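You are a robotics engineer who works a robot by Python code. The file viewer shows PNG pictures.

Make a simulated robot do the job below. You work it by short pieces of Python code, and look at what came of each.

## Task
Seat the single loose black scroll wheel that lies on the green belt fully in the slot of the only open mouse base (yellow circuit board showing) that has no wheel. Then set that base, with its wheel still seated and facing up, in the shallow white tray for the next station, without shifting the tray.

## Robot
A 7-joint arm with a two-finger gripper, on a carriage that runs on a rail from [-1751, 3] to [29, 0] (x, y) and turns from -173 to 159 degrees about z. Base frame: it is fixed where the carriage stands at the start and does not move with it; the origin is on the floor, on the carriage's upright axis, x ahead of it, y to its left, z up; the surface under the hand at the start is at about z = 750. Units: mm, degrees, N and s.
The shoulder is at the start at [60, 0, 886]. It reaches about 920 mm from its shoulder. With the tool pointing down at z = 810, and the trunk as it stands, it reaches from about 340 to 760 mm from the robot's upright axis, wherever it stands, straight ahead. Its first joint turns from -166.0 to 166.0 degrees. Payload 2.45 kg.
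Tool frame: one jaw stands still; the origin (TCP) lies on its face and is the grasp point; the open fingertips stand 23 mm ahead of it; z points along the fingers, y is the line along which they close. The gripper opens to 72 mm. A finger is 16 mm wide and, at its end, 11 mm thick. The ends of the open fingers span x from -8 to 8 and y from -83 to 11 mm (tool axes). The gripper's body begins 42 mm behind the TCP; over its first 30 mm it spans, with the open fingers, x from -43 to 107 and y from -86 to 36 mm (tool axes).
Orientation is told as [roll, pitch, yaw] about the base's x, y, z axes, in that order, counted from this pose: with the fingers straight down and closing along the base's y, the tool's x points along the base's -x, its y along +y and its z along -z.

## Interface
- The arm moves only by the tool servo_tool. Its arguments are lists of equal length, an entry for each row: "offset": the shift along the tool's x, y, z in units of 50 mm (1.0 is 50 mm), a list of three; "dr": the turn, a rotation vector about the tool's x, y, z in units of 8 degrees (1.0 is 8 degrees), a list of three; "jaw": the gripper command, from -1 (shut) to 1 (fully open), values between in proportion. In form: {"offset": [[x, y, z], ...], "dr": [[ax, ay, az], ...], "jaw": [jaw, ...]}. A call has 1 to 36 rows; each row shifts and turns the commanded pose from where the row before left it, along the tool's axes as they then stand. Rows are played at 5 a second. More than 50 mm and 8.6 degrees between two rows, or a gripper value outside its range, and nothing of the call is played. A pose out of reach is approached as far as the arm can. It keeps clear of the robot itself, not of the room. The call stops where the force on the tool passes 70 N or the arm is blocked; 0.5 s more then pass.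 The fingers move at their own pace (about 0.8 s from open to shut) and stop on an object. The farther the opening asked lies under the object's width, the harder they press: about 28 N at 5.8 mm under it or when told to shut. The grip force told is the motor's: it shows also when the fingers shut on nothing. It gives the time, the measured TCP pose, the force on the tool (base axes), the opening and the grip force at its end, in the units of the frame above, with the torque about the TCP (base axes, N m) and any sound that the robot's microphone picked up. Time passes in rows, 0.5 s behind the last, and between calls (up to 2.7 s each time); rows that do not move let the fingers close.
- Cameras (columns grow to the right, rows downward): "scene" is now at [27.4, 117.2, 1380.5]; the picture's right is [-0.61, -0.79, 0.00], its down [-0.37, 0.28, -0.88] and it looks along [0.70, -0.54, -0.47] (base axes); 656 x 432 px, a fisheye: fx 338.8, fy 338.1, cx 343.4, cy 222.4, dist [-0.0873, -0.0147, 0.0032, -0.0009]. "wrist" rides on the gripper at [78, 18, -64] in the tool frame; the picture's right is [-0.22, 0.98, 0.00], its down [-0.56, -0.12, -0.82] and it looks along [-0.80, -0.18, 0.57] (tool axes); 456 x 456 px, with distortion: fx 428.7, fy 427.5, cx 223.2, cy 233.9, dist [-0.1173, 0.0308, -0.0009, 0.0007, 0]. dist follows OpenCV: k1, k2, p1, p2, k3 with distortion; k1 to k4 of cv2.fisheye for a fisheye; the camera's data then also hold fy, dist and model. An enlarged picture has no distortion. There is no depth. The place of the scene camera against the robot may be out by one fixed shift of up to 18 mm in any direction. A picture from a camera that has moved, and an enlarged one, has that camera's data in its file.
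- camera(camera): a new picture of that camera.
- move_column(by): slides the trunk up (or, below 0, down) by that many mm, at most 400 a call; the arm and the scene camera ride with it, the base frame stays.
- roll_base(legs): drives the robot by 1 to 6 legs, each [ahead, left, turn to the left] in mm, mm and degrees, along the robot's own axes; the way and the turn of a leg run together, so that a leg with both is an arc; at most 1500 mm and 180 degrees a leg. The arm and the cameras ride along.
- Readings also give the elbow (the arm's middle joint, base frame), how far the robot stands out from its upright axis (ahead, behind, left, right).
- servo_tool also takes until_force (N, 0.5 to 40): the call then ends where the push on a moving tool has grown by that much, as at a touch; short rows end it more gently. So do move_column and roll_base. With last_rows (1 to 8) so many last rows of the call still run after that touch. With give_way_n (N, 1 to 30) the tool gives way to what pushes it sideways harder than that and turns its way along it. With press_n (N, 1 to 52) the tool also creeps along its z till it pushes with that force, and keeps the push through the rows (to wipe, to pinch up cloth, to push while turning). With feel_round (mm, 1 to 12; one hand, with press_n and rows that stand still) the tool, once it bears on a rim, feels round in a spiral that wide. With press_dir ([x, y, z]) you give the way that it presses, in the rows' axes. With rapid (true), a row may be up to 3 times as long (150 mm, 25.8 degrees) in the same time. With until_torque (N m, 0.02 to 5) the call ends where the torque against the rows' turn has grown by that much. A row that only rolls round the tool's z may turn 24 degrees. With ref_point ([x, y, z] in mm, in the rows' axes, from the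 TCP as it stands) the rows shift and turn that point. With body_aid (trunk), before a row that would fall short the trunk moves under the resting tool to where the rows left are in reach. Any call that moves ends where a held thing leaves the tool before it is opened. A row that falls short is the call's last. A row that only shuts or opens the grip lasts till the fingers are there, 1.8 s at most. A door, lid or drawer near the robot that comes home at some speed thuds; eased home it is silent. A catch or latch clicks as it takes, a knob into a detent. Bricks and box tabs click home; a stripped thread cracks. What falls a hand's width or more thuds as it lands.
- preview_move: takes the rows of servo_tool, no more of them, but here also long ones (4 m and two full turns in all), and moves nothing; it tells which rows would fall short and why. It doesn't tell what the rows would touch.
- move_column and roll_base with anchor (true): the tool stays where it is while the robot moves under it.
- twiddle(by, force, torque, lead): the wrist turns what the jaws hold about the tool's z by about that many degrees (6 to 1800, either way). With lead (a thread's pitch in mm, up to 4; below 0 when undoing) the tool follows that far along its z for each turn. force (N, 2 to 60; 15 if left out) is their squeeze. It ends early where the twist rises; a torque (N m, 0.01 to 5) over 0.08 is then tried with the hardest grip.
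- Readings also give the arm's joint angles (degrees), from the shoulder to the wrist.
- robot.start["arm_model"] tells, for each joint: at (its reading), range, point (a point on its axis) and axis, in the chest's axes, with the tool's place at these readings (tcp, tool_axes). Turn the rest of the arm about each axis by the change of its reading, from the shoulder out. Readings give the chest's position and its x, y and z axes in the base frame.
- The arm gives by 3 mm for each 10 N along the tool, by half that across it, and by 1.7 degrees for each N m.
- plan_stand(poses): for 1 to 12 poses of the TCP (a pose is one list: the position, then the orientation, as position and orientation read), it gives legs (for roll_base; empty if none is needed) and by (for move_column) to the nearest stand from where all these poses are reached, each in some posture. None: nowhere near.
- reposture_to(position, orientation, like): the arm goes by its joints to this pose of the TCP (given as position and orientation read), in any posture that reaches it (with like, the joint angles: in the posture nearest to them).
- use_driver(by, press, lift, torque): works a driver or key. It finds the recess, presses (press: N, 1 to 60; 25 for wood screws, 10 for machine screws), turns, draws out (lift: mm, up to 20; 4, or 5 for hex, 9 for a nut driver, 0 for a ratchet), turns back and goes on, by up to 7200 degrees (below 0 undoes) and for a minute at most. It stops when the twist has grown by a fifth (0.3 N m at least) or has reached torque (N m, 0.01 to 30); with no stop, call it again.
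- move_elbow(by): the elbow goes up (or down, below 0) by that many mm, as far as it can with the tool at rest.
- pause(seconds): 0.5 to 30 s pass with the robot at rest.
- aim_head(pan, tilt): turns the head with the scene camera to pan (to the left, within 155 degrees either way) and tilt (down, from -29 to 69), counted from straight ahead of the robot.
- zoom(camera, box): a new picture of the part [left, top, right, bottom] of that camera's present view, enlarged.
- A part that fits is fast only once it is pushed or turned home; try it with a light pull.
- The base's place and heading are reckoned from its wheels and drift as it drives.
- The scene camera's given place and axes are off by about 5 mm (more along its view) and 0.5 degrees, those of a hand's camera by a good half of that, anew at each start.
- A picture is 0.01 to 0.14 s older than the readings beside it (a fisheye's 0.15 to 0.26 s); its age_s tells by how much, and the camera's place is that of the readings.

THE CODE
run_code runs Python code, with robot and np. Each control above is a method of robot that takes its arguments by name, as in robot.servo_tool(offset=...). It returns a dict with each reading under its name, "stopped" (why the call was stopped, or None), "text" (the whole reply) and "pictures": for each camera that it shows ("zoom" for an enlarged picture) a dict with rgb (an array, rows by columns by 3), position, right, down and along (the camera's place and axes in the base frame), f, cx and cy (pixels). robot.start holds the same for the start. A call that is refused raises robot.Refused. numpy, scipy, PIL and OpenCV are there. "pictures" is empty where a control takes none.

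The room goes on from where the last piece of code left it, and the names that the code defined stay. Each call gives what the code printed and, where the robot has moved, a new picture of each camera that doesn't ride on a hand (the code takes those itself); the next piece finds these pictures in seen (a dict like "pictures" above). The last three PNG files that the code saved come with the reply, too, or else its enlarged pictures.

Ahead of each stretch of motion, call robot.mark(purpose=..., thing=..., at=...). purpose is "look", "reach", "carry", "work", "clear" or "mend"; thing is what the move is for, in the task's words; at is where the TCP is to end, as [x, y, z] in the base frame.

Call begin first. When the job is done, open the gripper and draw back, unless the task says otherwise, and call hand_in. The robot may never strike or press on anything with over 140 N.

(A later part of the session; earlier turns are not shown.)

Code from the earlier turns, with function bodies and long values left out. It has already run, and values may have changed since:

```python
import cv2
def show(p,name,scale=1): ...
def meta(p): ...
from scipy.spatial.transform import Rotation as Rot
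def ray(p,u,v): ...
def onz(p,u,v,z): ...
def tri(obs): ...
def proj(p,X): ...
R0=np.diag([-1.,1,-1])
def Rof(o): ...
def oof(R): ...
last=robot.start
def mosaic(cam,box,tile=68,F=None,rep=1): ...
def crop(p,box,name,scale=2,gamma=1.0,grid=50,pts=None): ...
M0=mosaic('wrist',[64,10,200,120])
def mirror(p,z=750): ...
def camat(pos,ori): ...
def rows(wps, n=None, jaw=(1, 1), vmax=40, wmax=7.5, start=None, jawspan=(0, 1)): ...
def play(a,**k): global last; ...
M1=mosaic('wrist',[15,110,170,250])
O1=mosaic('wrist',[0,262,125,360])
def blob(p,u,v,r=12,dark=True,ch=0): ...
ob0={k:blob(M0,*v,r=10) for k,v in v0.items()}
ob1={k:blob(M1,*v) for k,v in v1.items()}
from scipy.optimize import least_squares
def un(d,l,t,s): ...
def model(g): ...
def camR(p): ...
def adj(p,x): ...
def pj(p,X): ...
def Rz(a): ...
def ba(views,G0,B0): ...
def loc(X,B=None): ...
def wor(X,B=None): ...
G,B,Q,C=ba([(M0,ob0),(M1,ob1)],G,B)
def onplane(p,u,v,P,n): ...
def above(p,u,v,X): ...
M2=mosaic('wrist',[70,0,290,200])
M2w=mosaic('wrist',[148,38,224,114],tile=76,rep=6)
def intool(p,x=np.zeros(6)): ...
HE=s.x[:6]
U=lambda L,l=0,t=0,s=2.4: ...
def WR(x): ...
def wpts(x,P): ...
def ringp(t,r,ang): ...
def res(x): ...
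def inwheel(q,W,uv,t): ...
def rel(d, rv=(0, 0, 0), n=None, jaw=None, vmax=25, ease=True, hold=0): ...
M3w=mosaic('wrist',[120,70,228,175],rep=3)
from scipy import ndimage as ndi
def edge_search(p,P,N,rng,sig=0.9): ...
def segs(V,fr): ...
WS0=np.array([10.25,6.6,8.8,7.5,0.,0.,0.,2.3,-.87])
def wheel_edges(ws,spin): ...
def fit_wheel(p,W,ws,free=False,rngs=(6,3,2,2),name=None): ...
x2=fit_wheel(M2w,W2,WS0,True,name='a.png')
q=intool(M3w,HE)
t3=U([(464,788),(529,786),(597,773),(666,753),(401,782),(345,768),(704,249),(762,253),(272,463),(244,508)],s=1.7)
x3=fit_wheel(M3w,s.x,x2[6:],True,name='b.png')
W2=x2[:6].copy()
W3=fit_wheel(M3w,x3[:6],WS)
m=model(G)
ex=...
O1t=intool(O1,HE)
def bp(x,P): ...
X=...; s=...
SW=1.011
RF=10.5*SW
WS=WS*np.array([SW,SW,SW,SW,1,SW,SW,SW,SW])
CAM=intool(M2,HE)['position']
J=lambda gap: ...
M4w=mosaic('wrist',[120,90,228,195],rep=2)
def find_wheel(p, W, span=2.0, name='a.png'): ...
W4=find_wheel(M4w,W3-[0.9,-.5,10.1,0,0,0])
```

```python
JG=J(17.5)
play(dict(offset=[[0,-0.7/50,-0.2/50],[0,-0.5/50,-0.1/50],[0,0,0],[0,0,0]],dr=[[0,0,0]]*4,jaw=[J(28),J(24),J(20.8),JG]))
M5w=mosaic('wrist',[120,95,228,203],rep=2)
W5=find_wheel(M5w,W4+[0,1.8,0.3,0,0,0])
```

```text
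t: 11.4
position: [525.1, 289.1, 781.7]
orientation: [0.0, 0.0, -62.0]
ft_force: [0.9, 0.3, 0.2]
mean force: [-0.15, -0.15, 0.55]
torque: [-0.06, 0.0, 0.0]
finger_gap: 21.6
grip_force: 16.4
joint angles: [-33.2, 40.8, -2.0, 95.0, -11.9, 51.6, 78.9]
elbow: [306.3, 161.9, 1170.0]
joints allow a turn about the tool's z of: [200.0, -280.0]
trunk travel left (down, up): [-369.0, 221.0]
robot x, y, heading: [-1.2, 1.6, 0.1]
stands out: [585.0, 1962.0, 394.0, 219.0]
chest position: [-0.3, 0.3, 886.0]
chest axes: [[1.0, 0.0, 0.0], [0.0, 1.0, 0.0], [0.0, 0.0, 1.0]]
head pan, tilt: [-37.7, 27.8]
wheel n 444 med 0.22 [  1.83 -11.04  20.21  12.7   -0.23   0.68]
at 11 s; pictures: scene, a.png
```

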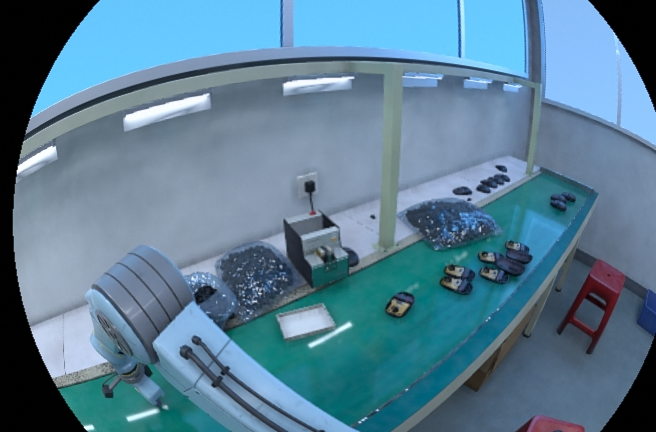

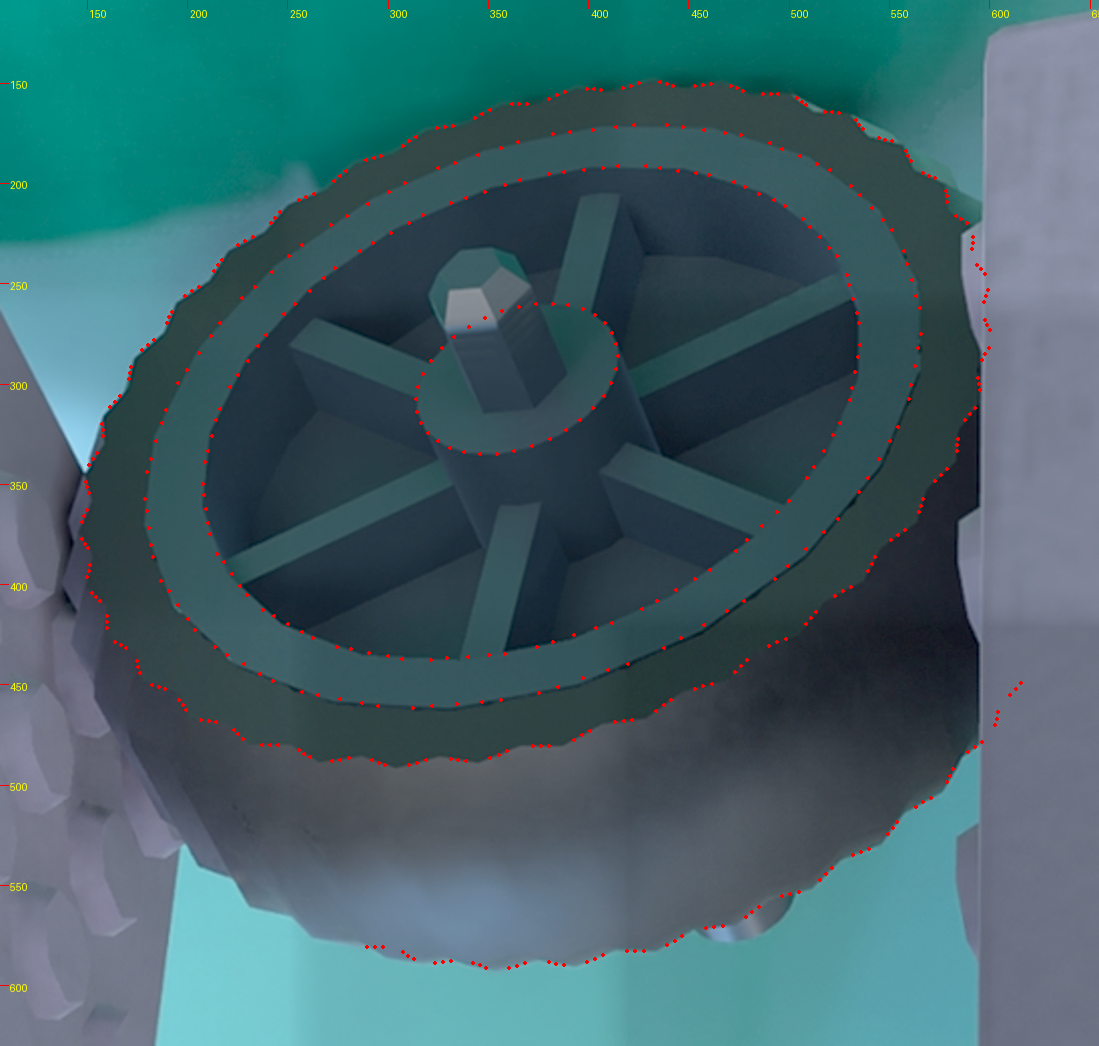

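```python
W5=fit_wheel(M5w,W5+[0,0,0,10,0,0],WS)
SB=1.006;GS={k:v*SB for k,v in G.items()};MB=model(GS);MB.update({k:np.array(v)*SB for k,v in ex.items()})
ori=(-7.5,0,19.5);tg=wor([5.0,0,7.5+26])-Rof(ori)@W5[:3];print(tg)
a=rows([((525,286,822),(0,0,-61)),((505,130,855),(-1.5,0,-42)),((453,-300,850),(-7,0,14)),(tg,ori)],jaw=(JG,JG),vmax=42)
print(len(a['jaw']),np.linalg.norm(a['offset'],axis=1).max(),np.linalg.norm(a['dr'],axis=1).max())
pv=robot.preview_move(**a)['text'];print(pv)
if 'every row' in pv:
    robot.mark(purpose='carry',thing='black scroll wheel to the slot of the open mouse base',at=(tg-[0,0,26]).round().tolist())
    play(a)
    w6=robot.camera(camera='wrist')['pictures']['wrist'];show(w6,'w.png',2)
    M6=mosaic('wrist',[0,0,250,205],rep=2)
    crop(M6,[0,0,M6['rgb'].shape[1],M6['rgb'].shape[0]],'b.png',0.75,0.7,100)
    W6=find_wheel(M6,W5,1.0)
```

```text
wheel n 446 med 0.1 [  1.81 -11.05  20.24  22.7   -0.23   0.67]
[ 445.03 -364.4   813.65]
26 0.8469981959506365 0.7332857635721598
every row is in reach
t: 16.9
position: [444.1, -366.9, 813.9]
orientation: [-7.4, -0.2, 19.0]
ft_force: [-0.2, -0.6, -0.6]
torque: [0.0, -0.02, 0.03]
finger_gap: 21.6
grip_force: 16.2
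joint angles: [47.8, 34.1, 7.5, 102.5, -23.9, 43.9, -62.7]
elbow: [241.0, -185.6, 1199.4]
joints allow a turn about the tool's z of: [360.0, -130.0]
trunk travel left (down, up): [-369.0, 221.0]
robot x, y, heading: [-1.2, 1.6, 0.1]
stands out: [499.0, 1962.0, 218.0, 441.0]
chest position: [-0.3, 0.2, 886.2]
chest axes: [[1.0, 0.0, 0.0], [0.0, 1.0, 0.0001], [0.0, -0.0001, 1.0]]
head pan, tilt: [-37.7, 27.8]
wheel n 459 med 0.14 [  1.75 -11.05  20.24  22.7   -0.3    0.54]
at 17 s; pictures: scene, w.png, b.png, a.png
```

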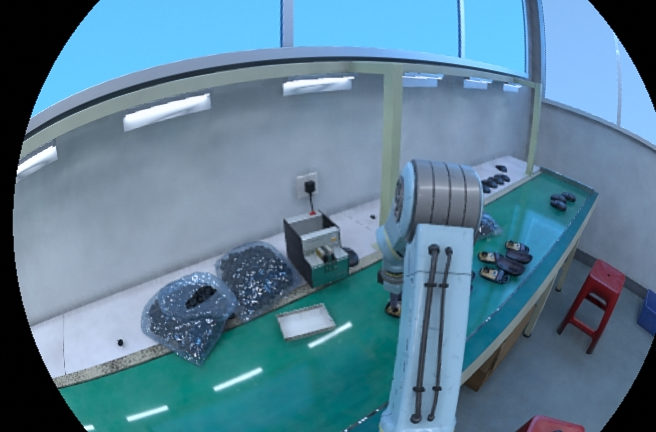

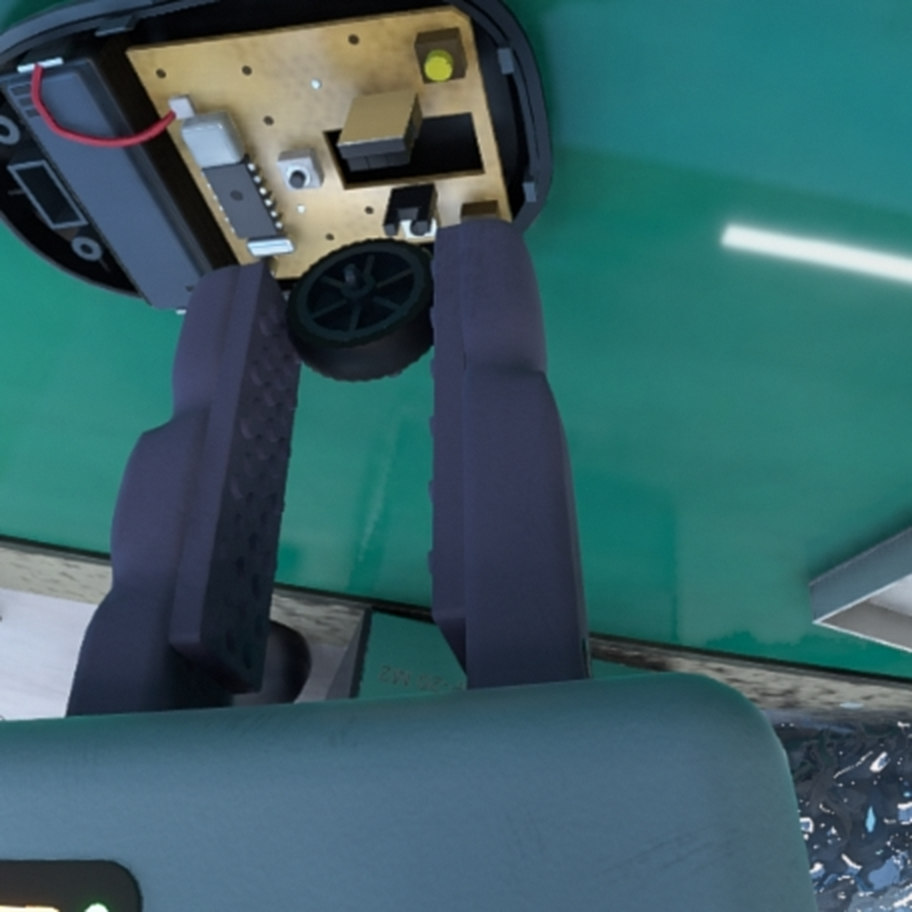

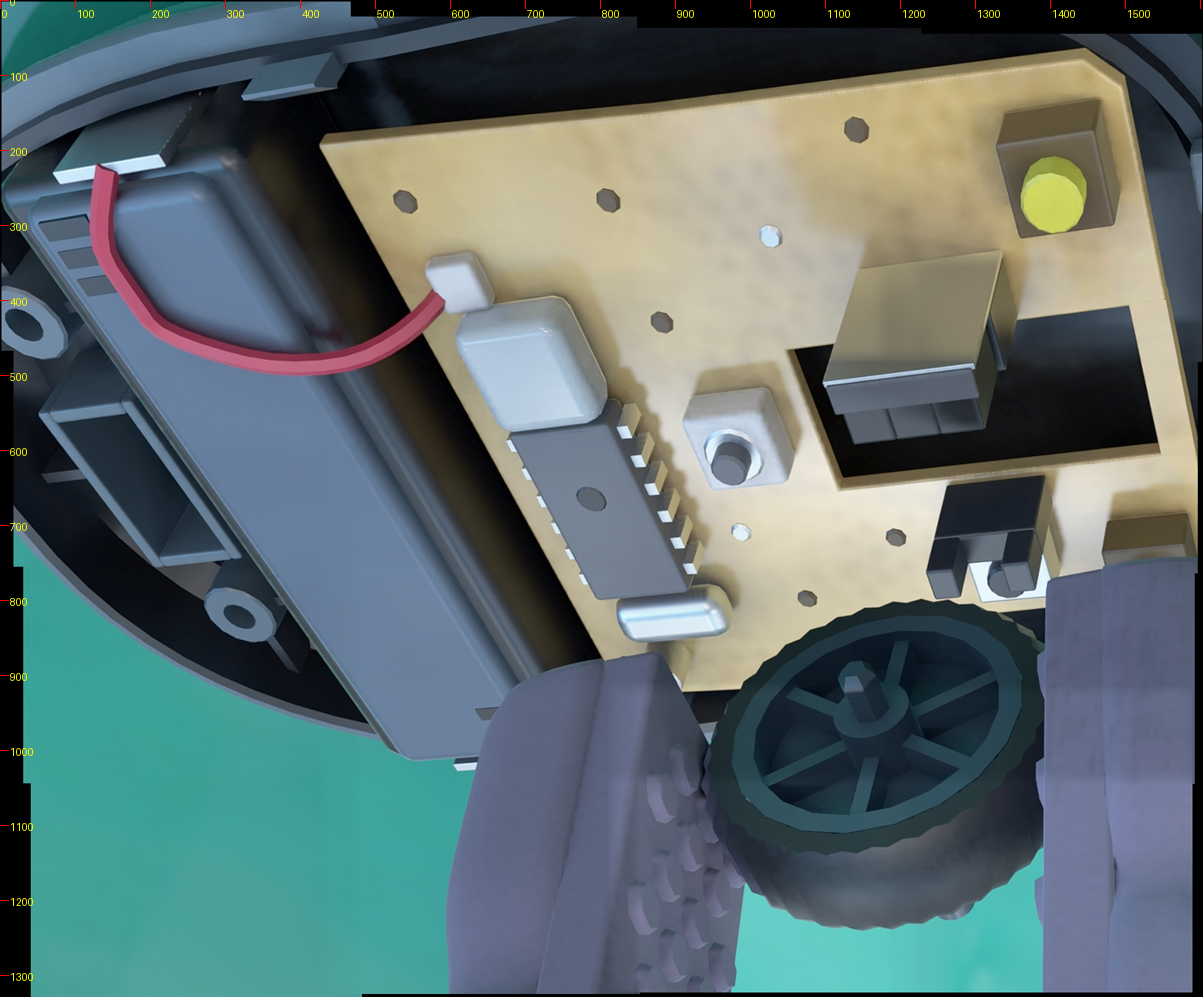

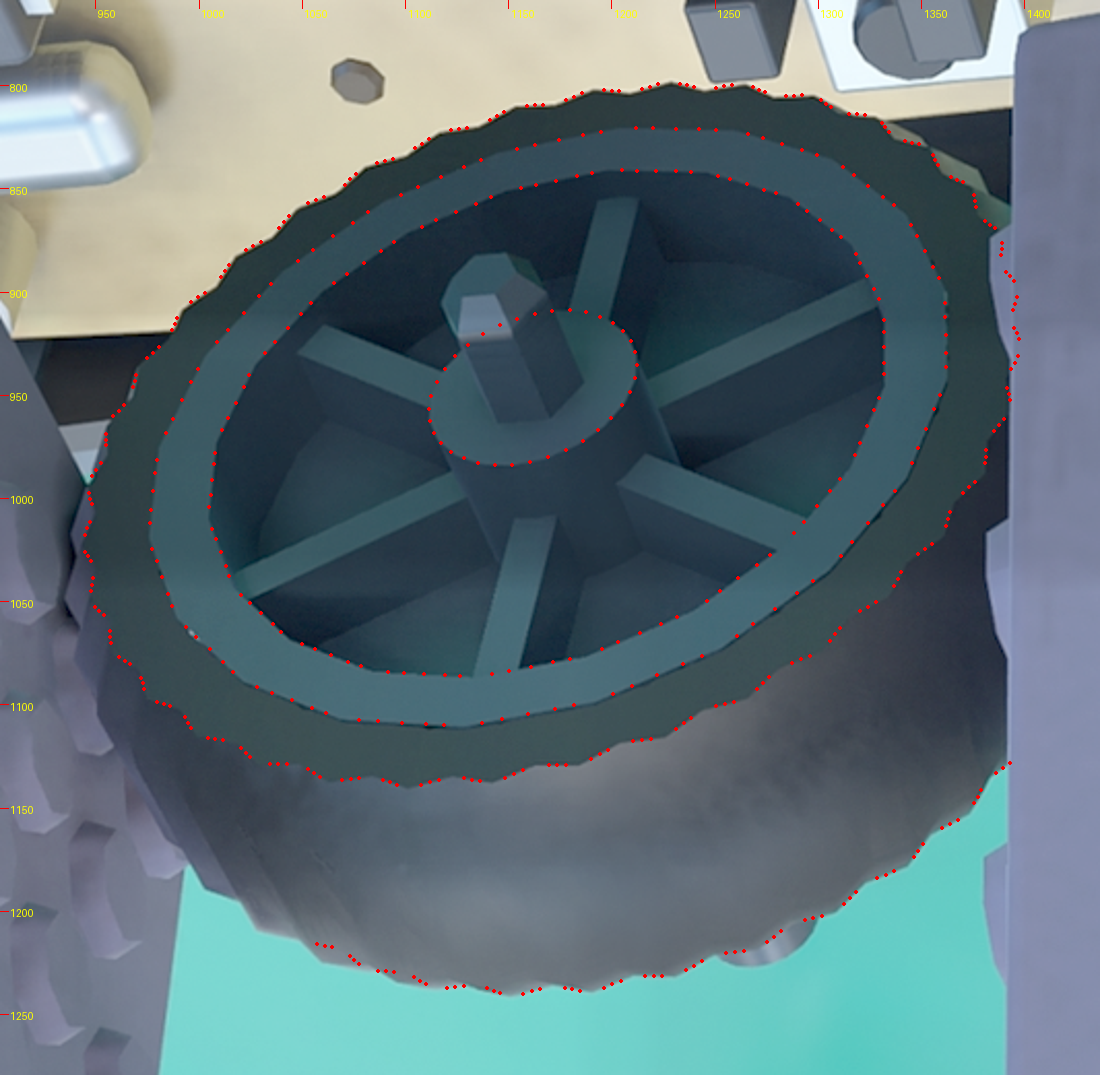

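```python
crop(M6,[1030,310,1570,820],'a.png',2.4,0.6,20)
crop(M6,[400,140,760,450],'b.png',3,0.7,20)
S6=mosaic('scene',[378,288,410,320],tile=32,rep=4)
crop(S6,[200,180,440,460],'c.png',4,0.6,20)
```

```text
at 17 s; pictures: a.png, b.png, c.png
```

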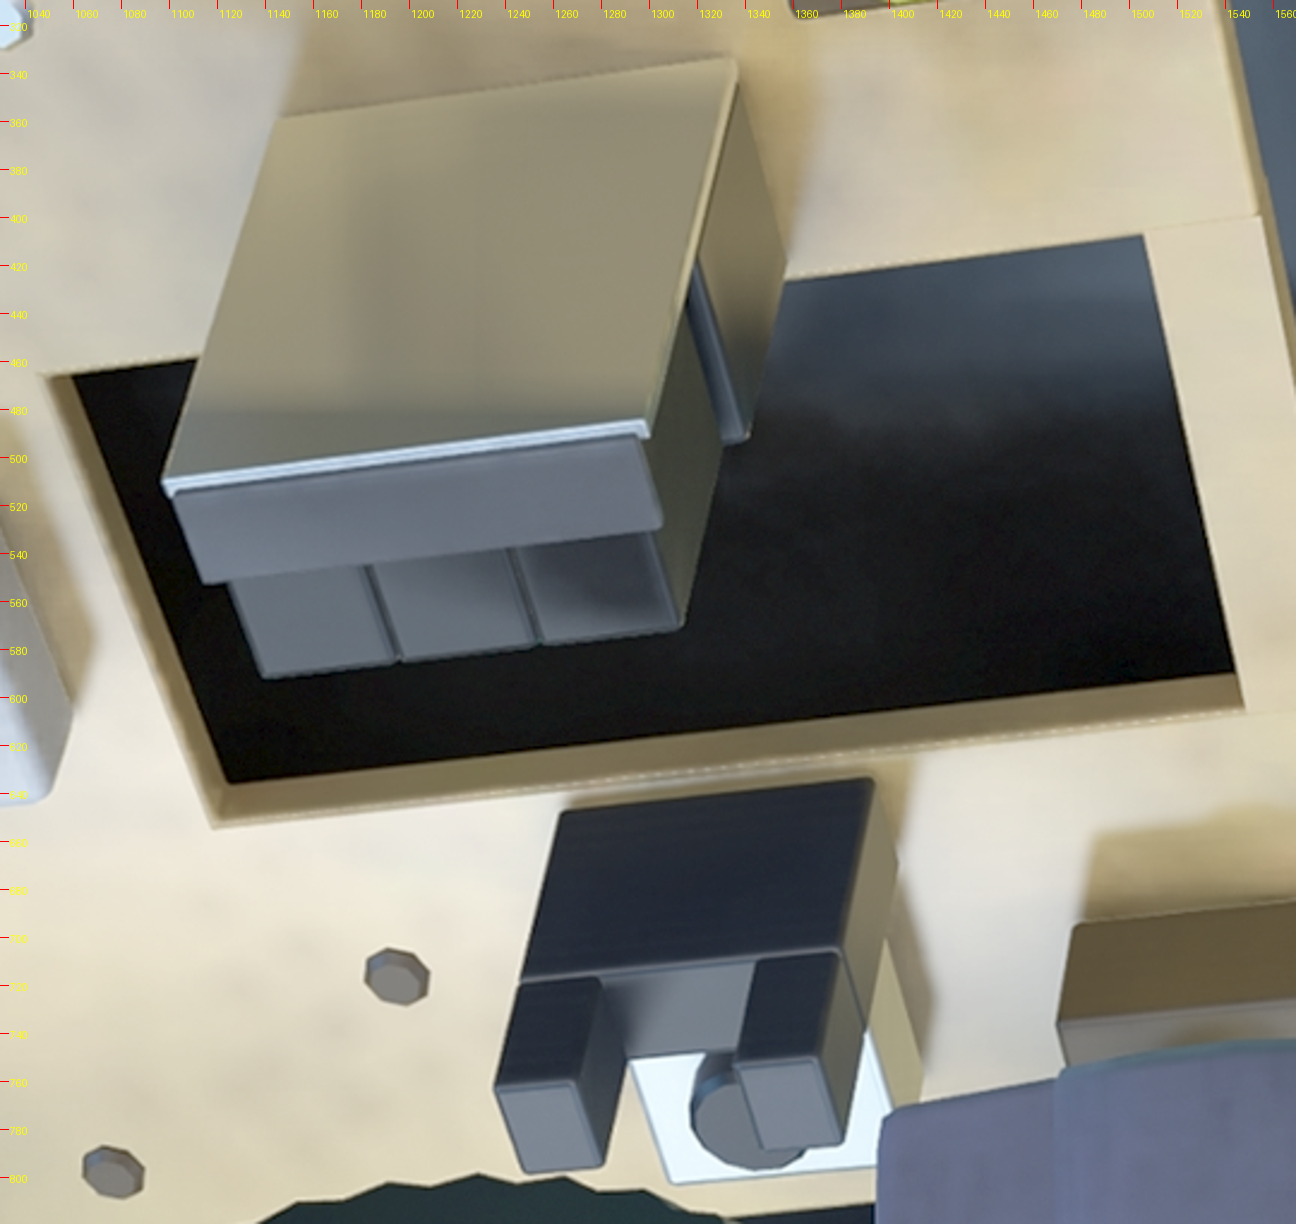

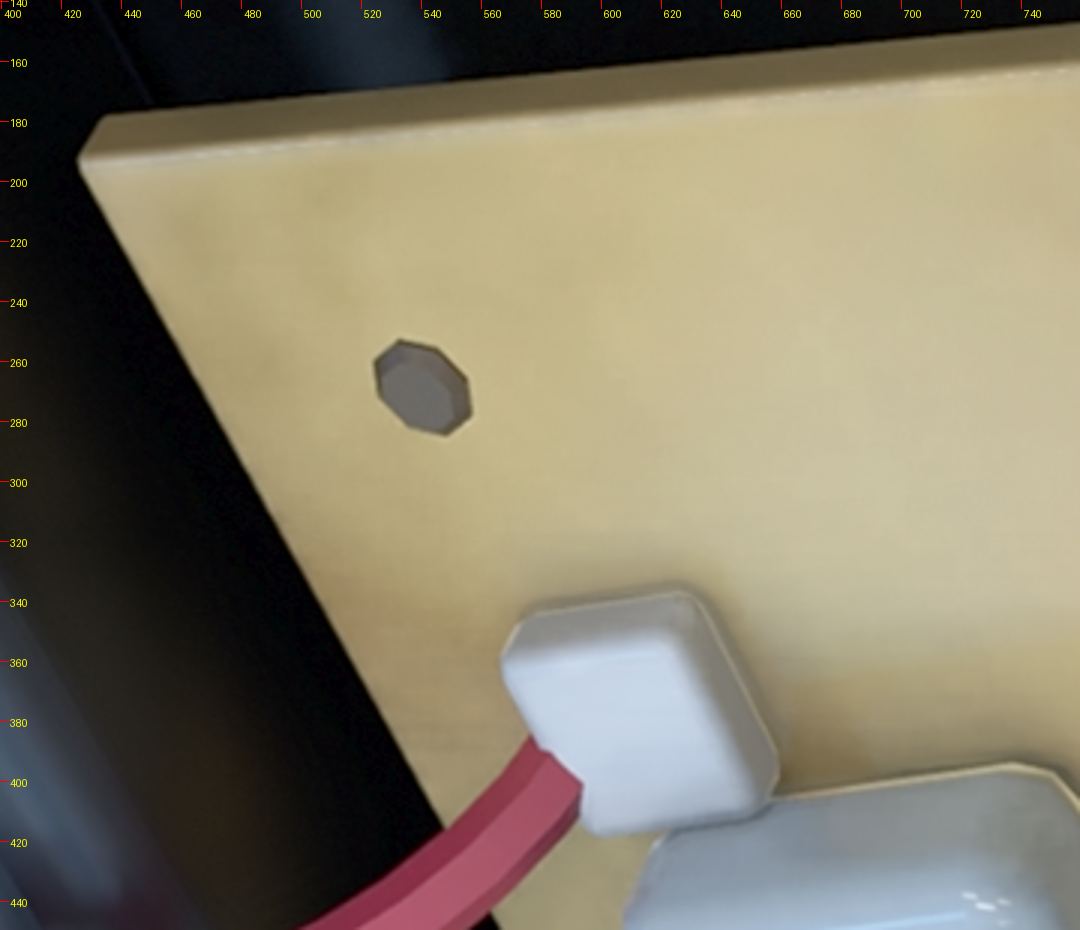

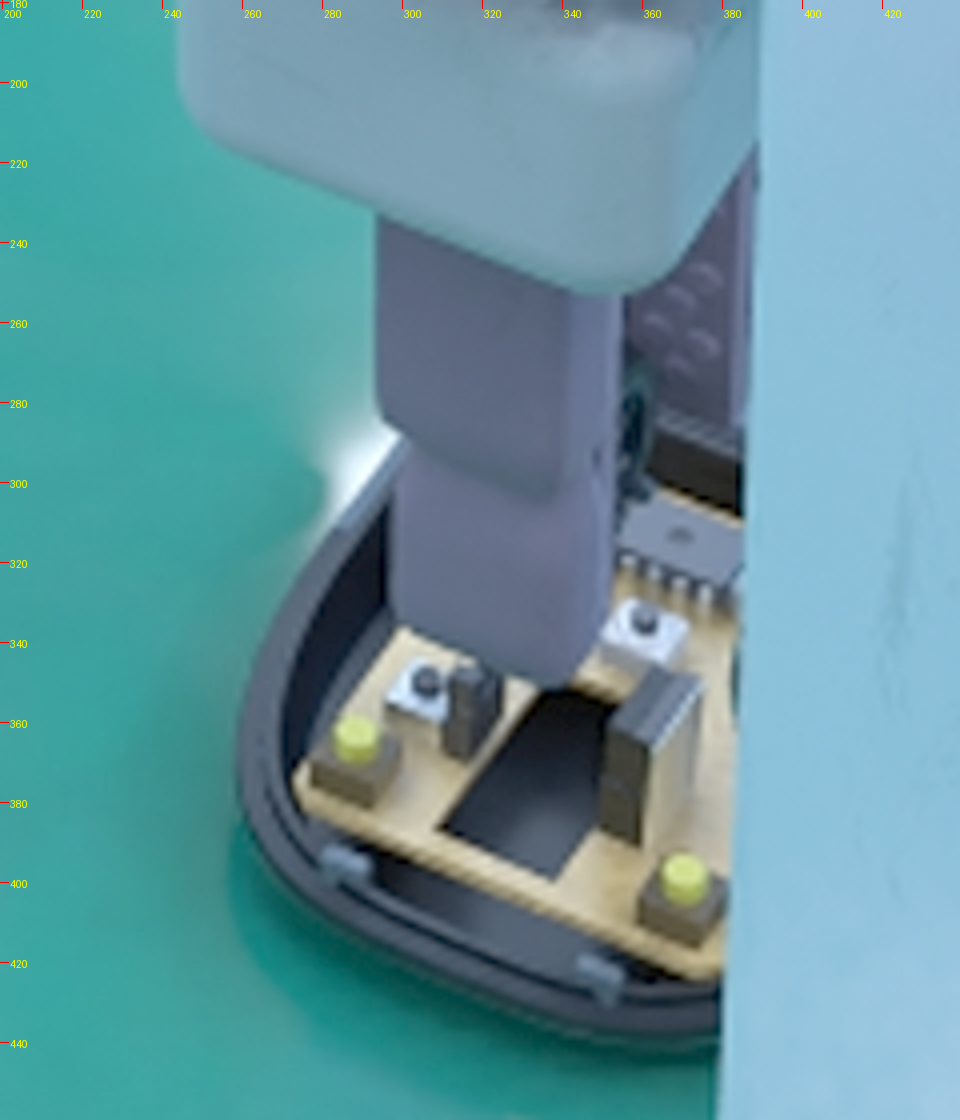

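```python
ob6=un(dict(sFE=(1143,233),sFK=(1246,710),sRK=(213,829),sRE=(45,377),eTF=(682,630),eT1=(538,646),eT2=(400,663),eTR=(263,680),eLF=(749,440),kBiF=(873,777),kBiR=(561,812),kBoF=(899,862),kLiF=(840,949),kLiR=(520,981),kNoR=(628,1059),pFiF=(822,1059),pFiR=(735,1066),pFoF=(844,1143),pFoR=(763,1151),pRiF=(577,1079),pRiR=(494,1087),pRoF=(604,1166),pRoR=(524,1174)),1030,310,2.4)
for k,uv in dict(v1=(1142,173),v2=(811,267),v3=(540,269),v4=(882,429),v5=(1194,716),v6=(1076,797)).items(): ob6[k]=blob(M6,*uv,r=22)
ob6['chip']=(788,665);ob0['chip']=(439,447);ob1['chip']=(575,430.3)
ob6['chip']=blob(M6,*ob6['chip'],r=28,ch=2);ob0['chip']=blob(M0,*ob0['chip'],r=14,ch=2)
ob6['sd']=blob(M6,1027,315,r=22,ch=2);ob0['sd']=blob(M0,474,258,r=11,ch=2)
ob6['post2']=(314.5,821);ob0['post2']=(282,618.3);ob1['post2']=(751,607.7)
G1=dict(GS,chip_x=8,chip_y=-29,chip_z=3.5,sd_x=-6,sd_y=-10,sd_z=.1,post2_x=19,post2_y=-68,post2_z=-1)
_model=model
def model(g):
    m=_model(g)
    for i in range(1,7): m['v%d'%i][2]=0.12
    return m
G1,B1,Q1,C1=ba([(M0,ob0),(M1,ob1),(M6,ob6)],G1,B)
print({k:round(float(v),2) for k,v in G1.items()});print(B1,C1)
nom=dict(v1=(-14,-2),v2=(-12,-20),v3=(-14,-34),v4=(-3,-20),v5=(17,-9),v6=(22,-18));m=model(G1)
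A=np.array([m[k][:2] for k in nom]);N=np.array(list(nom.values()),float);A-=A.mean(0);N-=N.mean(0);sc=np.sqrt((N**2).sum()/(A**2).sum());print('scale',sc,(A*sc-N).ravel())
GS={k:v*sc for k,v in G1.items()};MB=model(GS);print({k:round(float(v),2) for k,v in GS.items()})
def fit_base(p,ob,x0,M=None):
    M=MB if M is None else M
    q=intool(p,HE);X=np.array([M[k] for k in ob]);uv=np.array(list(ob.values()),float);w=np.array([2. if k[0]=='v' else 1 for k in ob])[:,None]
    s=least_squares(lambda x:((pj(q,bp(x,X))-uv)*w).ravel(),x0,loss='cauchy',f_scale=1.5);return s.x,s.fun.reshape(-1,2)/w
def tob(xb,X): return ((np.atleast_2d(X)-xb[:3])@R0)@WR(xb)
def report(xb,W,gap=21.6):
    P=tob(xb,wpts(W,[[-4.17,0,0],[0,0,0],[9.5,0,0],[16.8,0,0]]));d=P[3]-P[0]
    print('stub tip',P[0],'face',P[1],'mid long',P[2],'yaw %.2f up-tilt %.2f'%(np.degrees(np.arctan2(d[1],d[0])),np.degrees(np.arctan2(d[2],d[0]))))
    print('fingertips front',tob(xb,[[8,0,23],[-8,8,23]]).round(1).tolist(),'rear',tob(xb,[[0,-gap-4,23]]).round(1).tolist());return P
X6,r=fit_base(M6,ob6,[6,-15,53,7,0,0]);X6,r=fit_base(M6,ob6,X6);print(X6,np.sqrt((r**2).mean()));report(X6,W5)
```

```text
rms 0.45879804050238177 max 1.899290852291756
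{'s0': 0.41, 's1': 12.24, 'sF': 12.48, 'sR': -11.99, 'eH': 12.04, 'eW': 4.44, 'eh': 1.48, 'eBW': 4.91, 'eL': 5.98, 'ki': 12.88, 'ko': 15.32, 'kW': 3.73, 'kn': 1.84, 'kL': 5.92, 'kH': 9.47, 'rz': 7.53, 'ra': 0.1, 'v1a': -13.93, 'v1b': -2.01, 'v2a': -11.95, 'v2b': -19.92, 'v3a': -13.95, 'v3b': -33.86, 'v4a': -2.99, 'v4b': -19.91, 'v5a': 16.94, 'v5b': -8.95, 'v6a': 21.9, 'v6b': -17.91, 'chip_x': 7.97, 'chip_y': -29.35, 'chip_z': 3.64, 'sd_x': -7.95, 'sd_y': -10.08, 'sd_z': 0.07, 'post2_x': 18.77, 'post2_y': -68.83, 'post2_z': -0.9}
[ 443.16 -380.65  760.58   19.12] [[-0.89 -0.45 -0.33  0.13  0.03  0.05]
 [ 0.77 -0.3   0.36 -0.05 -0.19 -0.03]
 [ 0.12  0.76 -0.03  0.21 -0.02  0.01]]
scale 1.0043894300627634 [ 0.01 -0.02 -0.01 -0.01 -0.01 -0.   -0.    0.01  0.01  0.01 -0.01  0.01]
{'s0': 0.41, 's1': 12.29, 'sF': 12.53, 'sR': -12.04, 'eH': 12.09, 'eW': 4.46, 'eh': 1.49, 'eBW': 4.93, 'eL': 6.01, 'ki': 12.94, 'ko': 15.38, 'kW': 3.75, 'kn': 1.85, 'kL': 5.95, 'kH': 9.51, 'rz': 7.56, 'ra': 0.1, 'v1a': -13.99, 'v1b': -2.02, 'v2a': -12.01, 'v2b': -20.01, 'v3a': -14.01, 'v3b': -34.0, 'v4a': -3.0, 'v4b': -20.0, 'v5a': 17.01, 'v5b': -8.99, 'v6a': 21.99, 'v6b': -17.99, 'chip_x': 8.0, 'chip_y': -29.48, 'chip_z': 3.66, 'sd_x': -7.98, 'sd_y': -10.13, 'sd_z': 0.07, 'post2_x': 18.86, 'post2_y': -69.14, 'post2_z': -0.9}
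[ 4.6  -7.02 55.01  7.32  0.3  -0.14] 0.4880147494845023
stub tip [-1.55  0.39 34.98] face [ 2.62  0.45 35.01] mid long [12.12  0.59 35.08] yaw 0.87 up-tilt 0.42
fingertips front [[-3.6, 11.0, 30.8], [12.4, 19.0, 29.9]] rear [[4.5, -14.3, 34.1]]
at 17 s; pictures: none, as the robot has not moved
```

```python
q6=intool(M6,HE)
def onbase(q,xb,uv,z): 
    n=bp(xb,[0,0,1])[0]-xb[:3];return tob(xb,onplane(q,*uv,bp(xb,[0,0,z])[0],n))[0]
c24=lambda X,Y:(1030+(X+.5)/2.4-.5,310+(Y+.5)/2.4-.5)
PT={k:(MB[k],1.3) for k in('v1','v2','v3','v4','sd','v5','v6')}
PT['chip']=(MB['chip'],1.6);PT['post2']=(MB['post2'],2.0)
for k in('eTF','eTR'): PT[k]=(MB[k],1.0)
PT['pcbR']=(onbase(q6,X6,(425.5,193.5),0),1.2)
PT['plR']=(onbase(q6,X6,c24(162,482),12.09),0.9);PT['plF']=(onbase(q6,X6,c24(646,420),12.09),0.9)
PT['stR']=(onbase(q6,X6,c24(205,585),12.09),0.9);PT['sFE']=(MB['sFE'],1.0)
def rect(p,xb,C,h,res=0.04):
    q=intool(p,HE);s=np.arange(-round(h/res),round(h/res)+1)*res;A,Bq=np.meshgrid(s,s)
    uv=pj(q,bp(xb,np.stack([A.ravel(),Bq.ravel(),0*A.ravel()],1)+C)).astype(np.float32)
    return cv2.remap(p['rgb'],uv[:,0].reshape(A.shape),uv[:,1].reshape(A.shape),cv2.INTER_CUBIC).astype(np.float32)
def gm(a):
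    g=ndi.gaussian_filter(a,(1.5,1.5,0));gy,gx=np.gradient(g,axis=(0,1));return np.sqrt(np.sqrt((gx**2+gy**2).sum(2))+1).astype(np.float32)
def track(p,x0,rng=3.0,name='a.png',skip=()):
    xb=np.array(x0,float);q=intool(p,HE)
    for rg,keys,th in((rng,('v1','v2','v3','v4','sd','pcbR','plR','plF'),.7),(.6,PT,.7),(.3,PT,.75)):
        ob={}
        for k in keys:
            if k in skip: continue
            C_,h=PT[k];T=gm(rect(M6,X6,C_,h));I=gm(rect(p,xb,C_,h+rg));R=cv2.matchTemplate(I,T,cv2.TM_CCOEFF_NORMED)
            j,i=np.unravel_index(R.argmax(),R.shape);n=R.shape[0]
            if R.max()<th or min(i,j)==0 or max(i,j)==n-1: continue
            sub=lambda a,b,c:0.5*(a-c)/(a-2*b+c)
            d=(np.array([i+sub(*R[j,i-1:i+2]),j+sub(*R[j-1:j+2,i])])-(n-1)/2)*.04
            ob[k]=pj(q,bp(xb,C_+[d[0],d[1],0]))[0]
        M={k:v[0] for k,v in PT.items()}
        X=np.array([M[k] for k in ob]);uv=np.array(list(ob.values()))
        if rg==rng:
            xb=least_squares(lambda x:np.r_[(pj(q,bp(x,X))-uv).ravel(),(x[3:]-np.array(x0)[3:])*2],xb,loss='soft_l1',f_scale=3).x
        else: xb,r=fit_base(p,ob,xb,M)
    print('base',xb,{k:round(float(np.linalg.norm(e)),1) for k,e in zip(ob,r)})
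    if name: crop(p,[0,0,p['rgb'].shape[1],p['rgb'].shape[0]],name,1200/p['rgb'].shape[1],.65,100,pj(q,bp(xb,np.array(list(M.values())+[MB[k] for k in MB if k[0] in 'pe']))))
    return xb
def plan(xb,W,face,yaw=0,tilt=0,turn=True):
    Rb=R0@WR(xb);axn=(wpts(W,[1,0,0])[0]-W[:3]);want=Rb@np.array([1,np.radians(yaw),np.radians(tilt)]);want/=np.linalg.norm(want)
    rv=np.degrees(np.cross(axn,want))*(1 if turn else 0);Rd=Rot.from_rotvec(rv,degrees=True).as_matrix()
    d=bp(xb,face)[0]-Rd@W[:3]
    xn=np.r_[Rd.T@(xb[:3]-d),Rot.from_matrix(R0@Rd.T@Rb).as_euler('xyz',degrees=True)]
    print('move',d,rv);return d,rv,xn
track(M6,X6+[1,-1,.5,0,0,0],name=None)
WH=(W5*2+W6)/3
d,rv,xn=plan(X6,WH,[4.9,0,21.5],0,-0.3)
play(rel(d,rv,n=4,jaw=JG))
M7=mosaic('wrist',[20,10,240,205],rep=2)
X7=track(M7,xn);report(X7,WH)
```

```text
base [ 4.6  -7.02 55.01  7.32  0.3  -0.14] {'v1': 0.0, 'v2': 0.0, 'v3': 0.0, 'v4': 0.0, 'sd': 0.0, 'v5': 0.0, 'v6': 0.0, 'chip': 0.0, 'post2': 0.0, 'eTF': 0.0, 'eTR': 0.0, 'pcbR': 0.0, 'plR': 0.0, 'plF': 0.0, 'stR': 0.0, 'sFE': 0.0}
move [-2.63  1.25 13.5 ] [0.01 0.85 0.73]
t: 18.0
position: [446.4, -366.6, 801.9]
orientation: [-8.0, 0.8, 18.5]
ft_force: [-0.1, 0.2, -0.5]
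torque: [-0.02, 0.02, 0.0]
finger_gap: 21.6
grip_force: 17.1
joint angles: [46.2, 35.4, 6.1, 102.6, -24.6, 42.2, -60.2]
elbow: [247.4, -190.9, 1198.0]
joints allow a turn about the tool's z of: [360.0, -140.0]
trunk travel left (down, up): [-369.0, 221.0]
robot x, y, heading: [-1.2, 1.6, 0.1]
stands out: [504.0, 1962.0, 218.0, 440.0]
chest position: [-0.3, 0.2, 886.2]
chest axes: [[1.0, 0.0, 0.0], [0.0, 1.0, 0.0001], [0.0, -0.0001, 1.0]]
head pan, tilt: [-37.7, 27.8]
base [ 6.09 -7.23 43.03  7.9  -0.58  0.21] {'v1': 0.2, 'v2': 0.2, 'v3': 0.1, 'v4': 0.1, 'sd': 0.2, 'chip': 0.1, 'post2': 0.1, 'eTF': 0.5, 'pcbR': 0.3, 'plR': 0.3, 'plF': 0.1, 'sFE': 0.2}
stub tip [ 0.34 -0.7  23.08] face [ 4.51 -0.68 23.06] mid long [14.01 -0.62 22.99] yaw 0.36 up-tilt -0.38
fingertips front [[-1.7, 9.9, 18.9], [14.3, 17.8, 17.6]] rear [[6.2, -15.5, 22.3]]
at 18 s; pictures: scene, a.png
```

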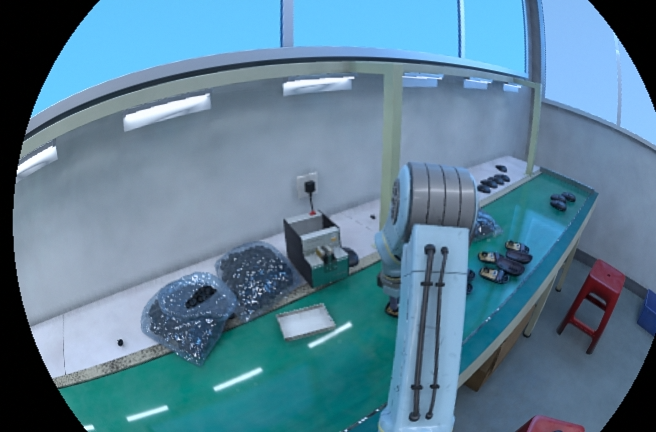

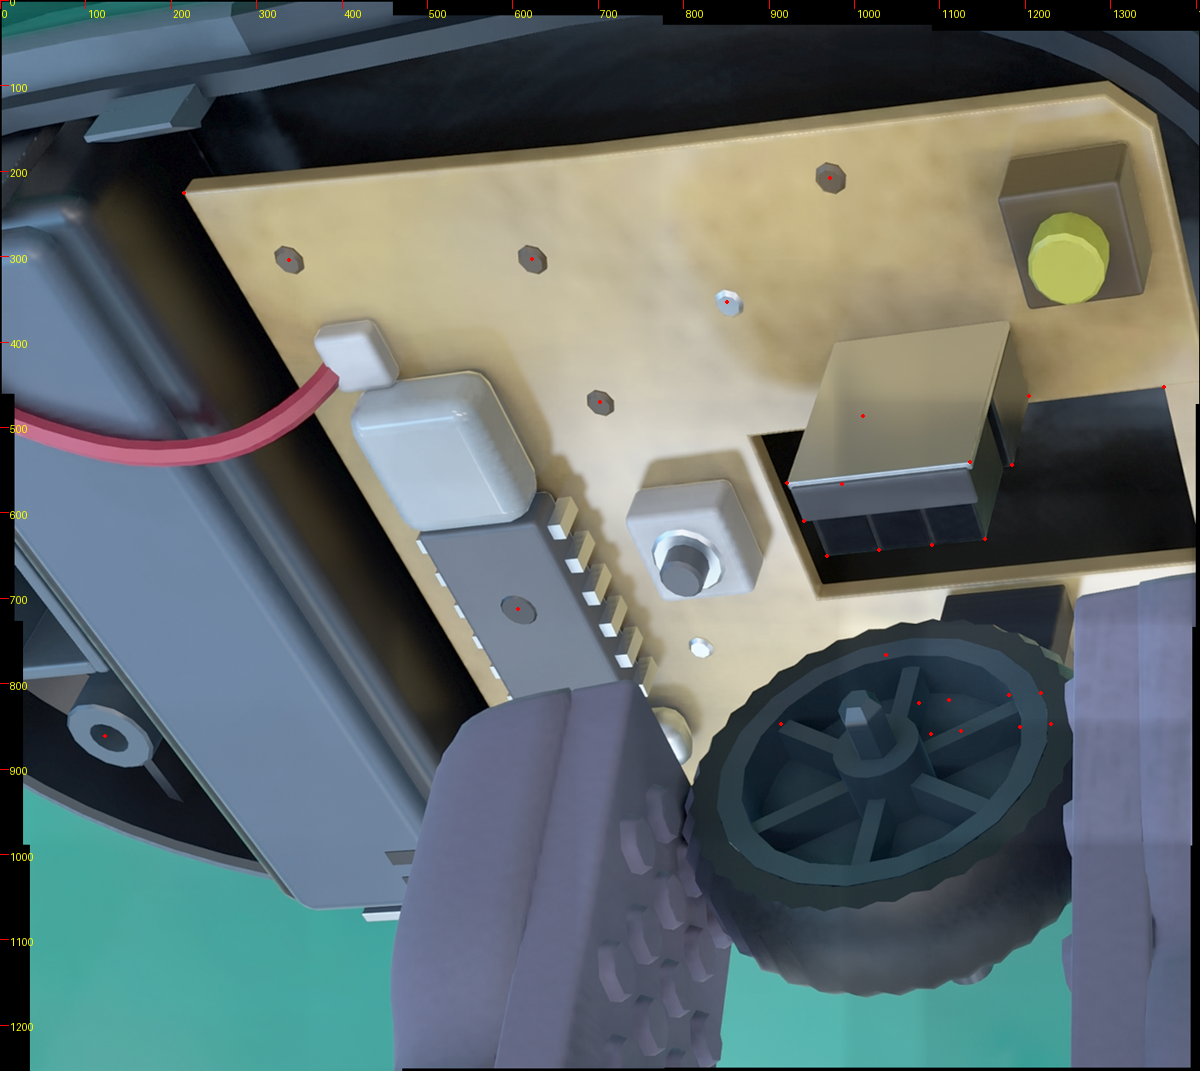

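```python
LOG=[]
def step(xb,face,n,turn=False,yaw=0,tilt=-0.3,hold=0,rng=3.0,**k):
    d,rv,xn=plan(xb,WH,face,yaw,tilt,turn)
    play(rel(d,rv,n=n,jaw=JG,hold=hold),**k)
    M=mosaic('wrist',[20,10,240,205],rep=2)
    X=track(M,xn,rng);P=report(X,WH);print('err',P[1]-face);LOG.append((face,P[1],last['position'],last['joint angles']));return M,X
M8,X8=step(X7,[4.85,0,15.5],4)
W8=fit_wheel(M8,WH,WS,rngs=(3,2,2))
S8=mosaic('scene',[378,288,410,320],tile=32,rep=4)
crop(S8,[240,240,420,440],'c.png',5,0.6,20)
```

```text
move [-0.41  1.71  7.39] [-0. -0.  0.]
t: 19.1
position: [446.1, -364.9, 794.4]
orientation: [-8.0, 0.7, 18.5]
ft_force: [-0.9, 0.0, -0.2]
torque: [0.0, -0.01, 0.01]
finger_gap: 21.6
grip_force: 16.7
joint angles: [45.9, 36.0, 5.9, 103.1, -24.5, 40.8, -59.4]
elbow: [249.5, -191.9, 1189.9]
joints allow a turn about the tool's z of: [360.0, -140.0]
trunk travel left (down, up): [-369.0, 221.0]
robot x, y, heading: [-1.2, 1.6, 0.1]
stands out: [504.0, 1962.0, 219.0, 439.0]
chest position: [-0.2, 0.3, 886.2]
chest axes: [[1.0, 0.0, -0.0001], [0.0, 1.0, 0.0001], [0.0001, -0.0001, 1.0]]
head pan, tilt: [-37.7, 27.8]
base [ 6.43 -9.41 34.99  7.9  -0.56  0.23] {'v1': 0.2, 'v2': 0.2, 'v3': 0.1, 'v4': 0.0, 'sd': 0.4, 'chip': 0.1, 'pcbR': 0.1, 'plF': 0.3, 'sFE': 0.3}
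stub tip [ 0.61  0.36 14.82] face [ 4.78  0.38 14.79] mid long [14.28  0.44 14.73] yaw 0.34 up-tilt -0.36
fingertips front [[-1.4, 11.0, 10.6], [14.6, 18.8, 9.3]] rear [[6.5, -14.4, 14.0]]
err [-0.07  0.38 -0.71]
wheel n 382 med 0.15 [  1.71 -11.06  20.28  22.72  -0.3    0.64]
at 19 s; pictures: scene, a.png, c.png
```

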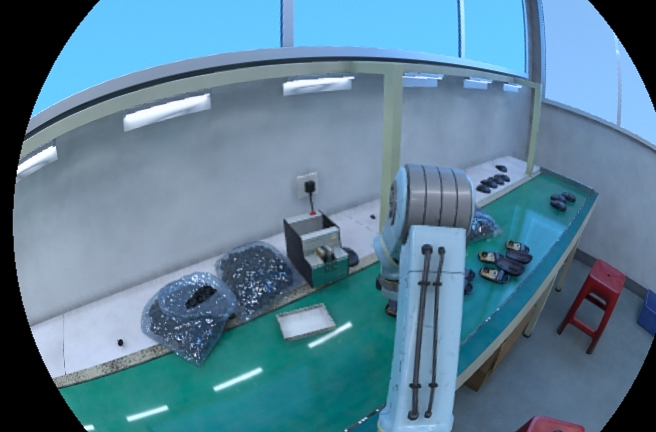

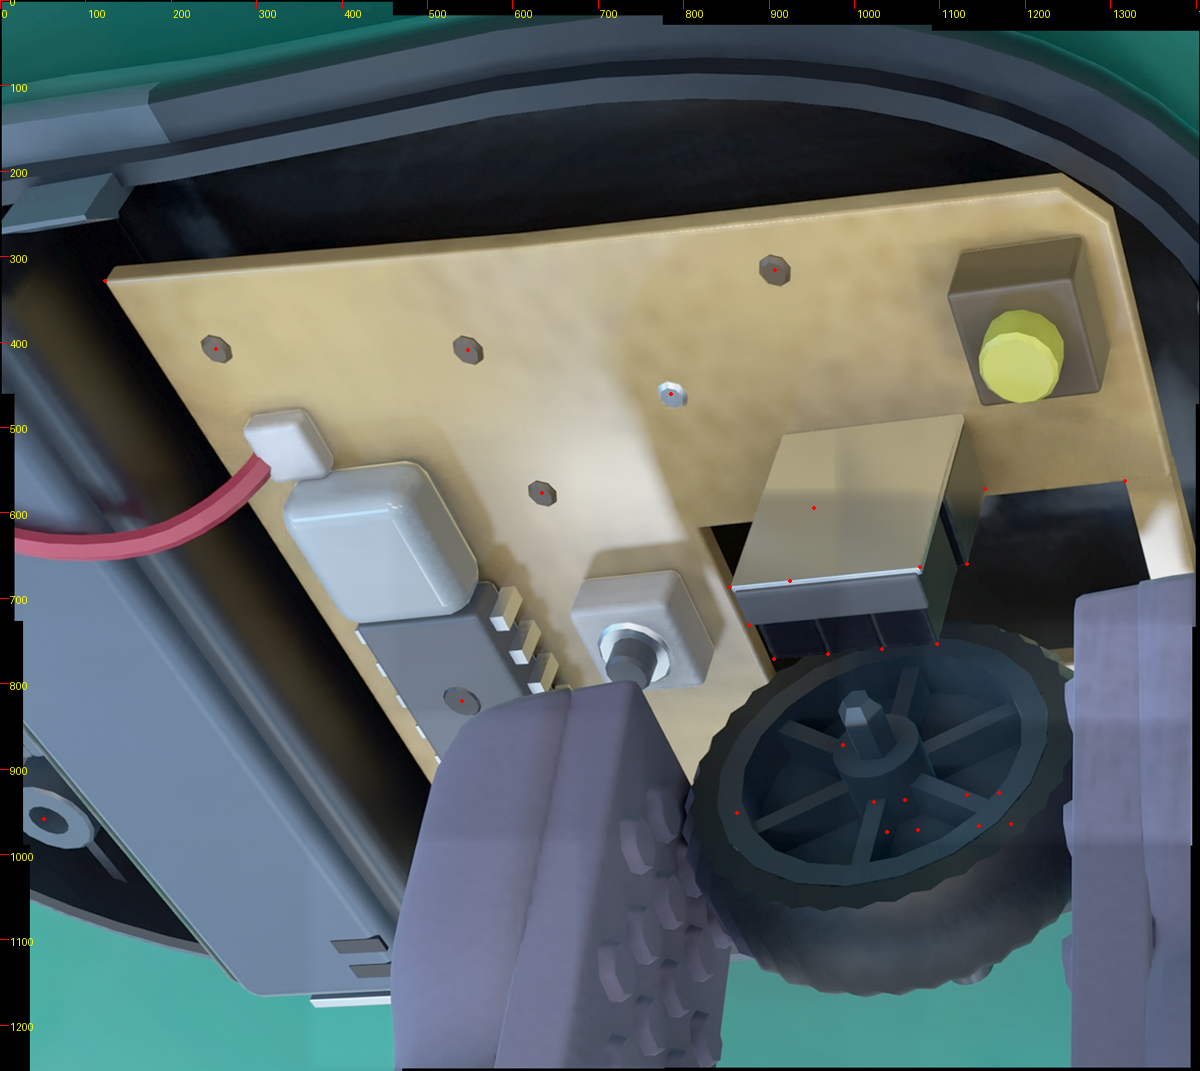

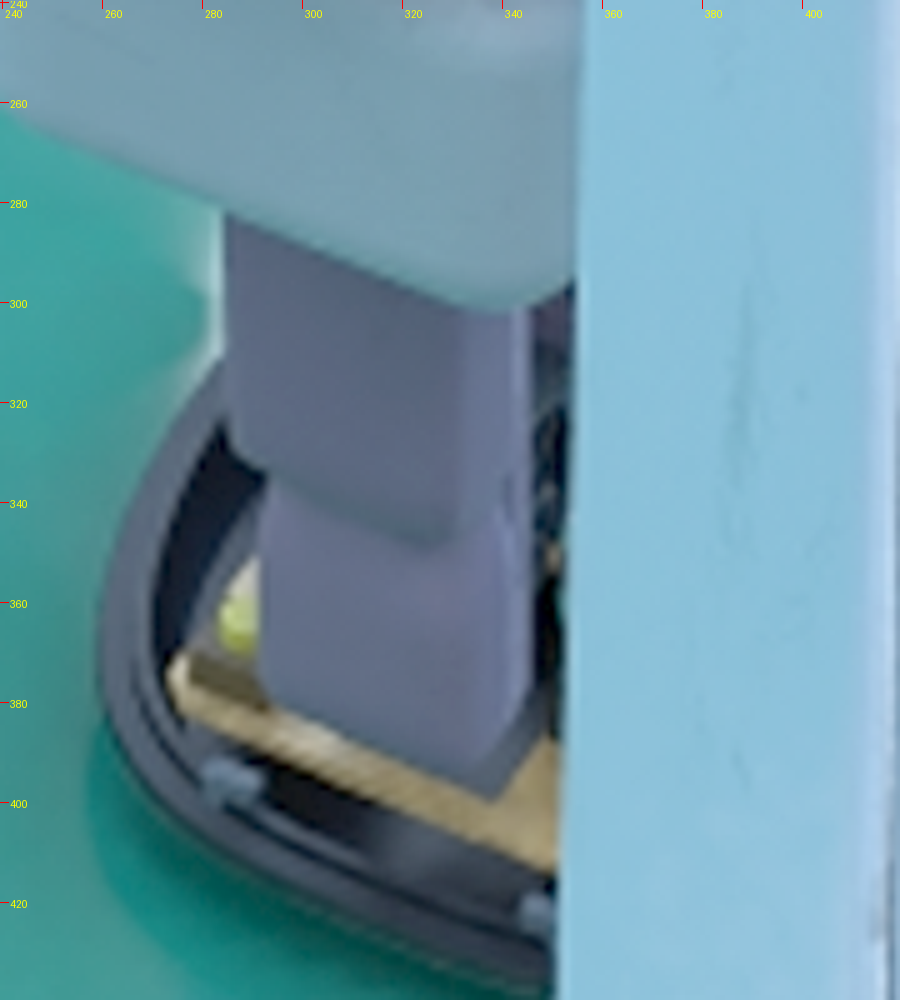

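```python
M9,X9=step(X8,[4.75,0.05,11.0],4,until_force=3)
crop(M9,[780,560,1300,1200],'b.png',1.8,0.55,50)
```

```text
move [-0.01  0.19  3.8 ] [-0. -0.  0.]
t: 20.3
position: [447.4, -364.7, 790.1]
orientation: [-8.0, 0.7, 18.5]
ft_force: [-0.2, 1.5, 0.4]
torque: [0.01, 0.03, 0.0]
finger_gap: 21.6
grip_force: 16.8
joint angles: [45.8, 36.3, 5.8, 103.3, -24.5, 40.2, -59.1]
elbow: [253.0, -190.7, 1189.4]
joints allow a turn about the tool's z of: [360.0, -140.0]
trunk travel left (down, up): [-369.0, 221.0]
robot x, y, heading: [-1.2, 1.6, 0.1]
stands out: [504.0, 1962.0, 219.0, 439.0]
chest position: [-0.3, 0.3, 886.2]
chest axes: [[1.0, 0.0, 0.0], [0.0, 1.0, 0.0], [0.0, 0.0, 1.0]]
head pan, tilt: [-37.7, 27.8]
base [  6.41 -10.08  31.52   7.91  -0.54   0.23] {'v1': 0.2, 'v2': 0.1, 'v3': 0.0, 'v4': 0.1, 'sd': 0.5, 'pcbR': 0.3, 'plR': 0.7, 'plF': 0.7, 'sFE': 0.1}
stub tip [ 0.55  0.54 11.3 ] face [ 4.72  0.57 11.27] mid long [14.22  0.63 11.22] yaw 0.35 up-tilt -0.34
fingertips front [[-1.5, 11.2, 7.1], [14.6, 19.0, 5.8]] rear [[6.4, -14.2, 10.5]]
err [-0.03  0.52  0.27]
at 20 s; pictures: scene, a.png, b.png
```

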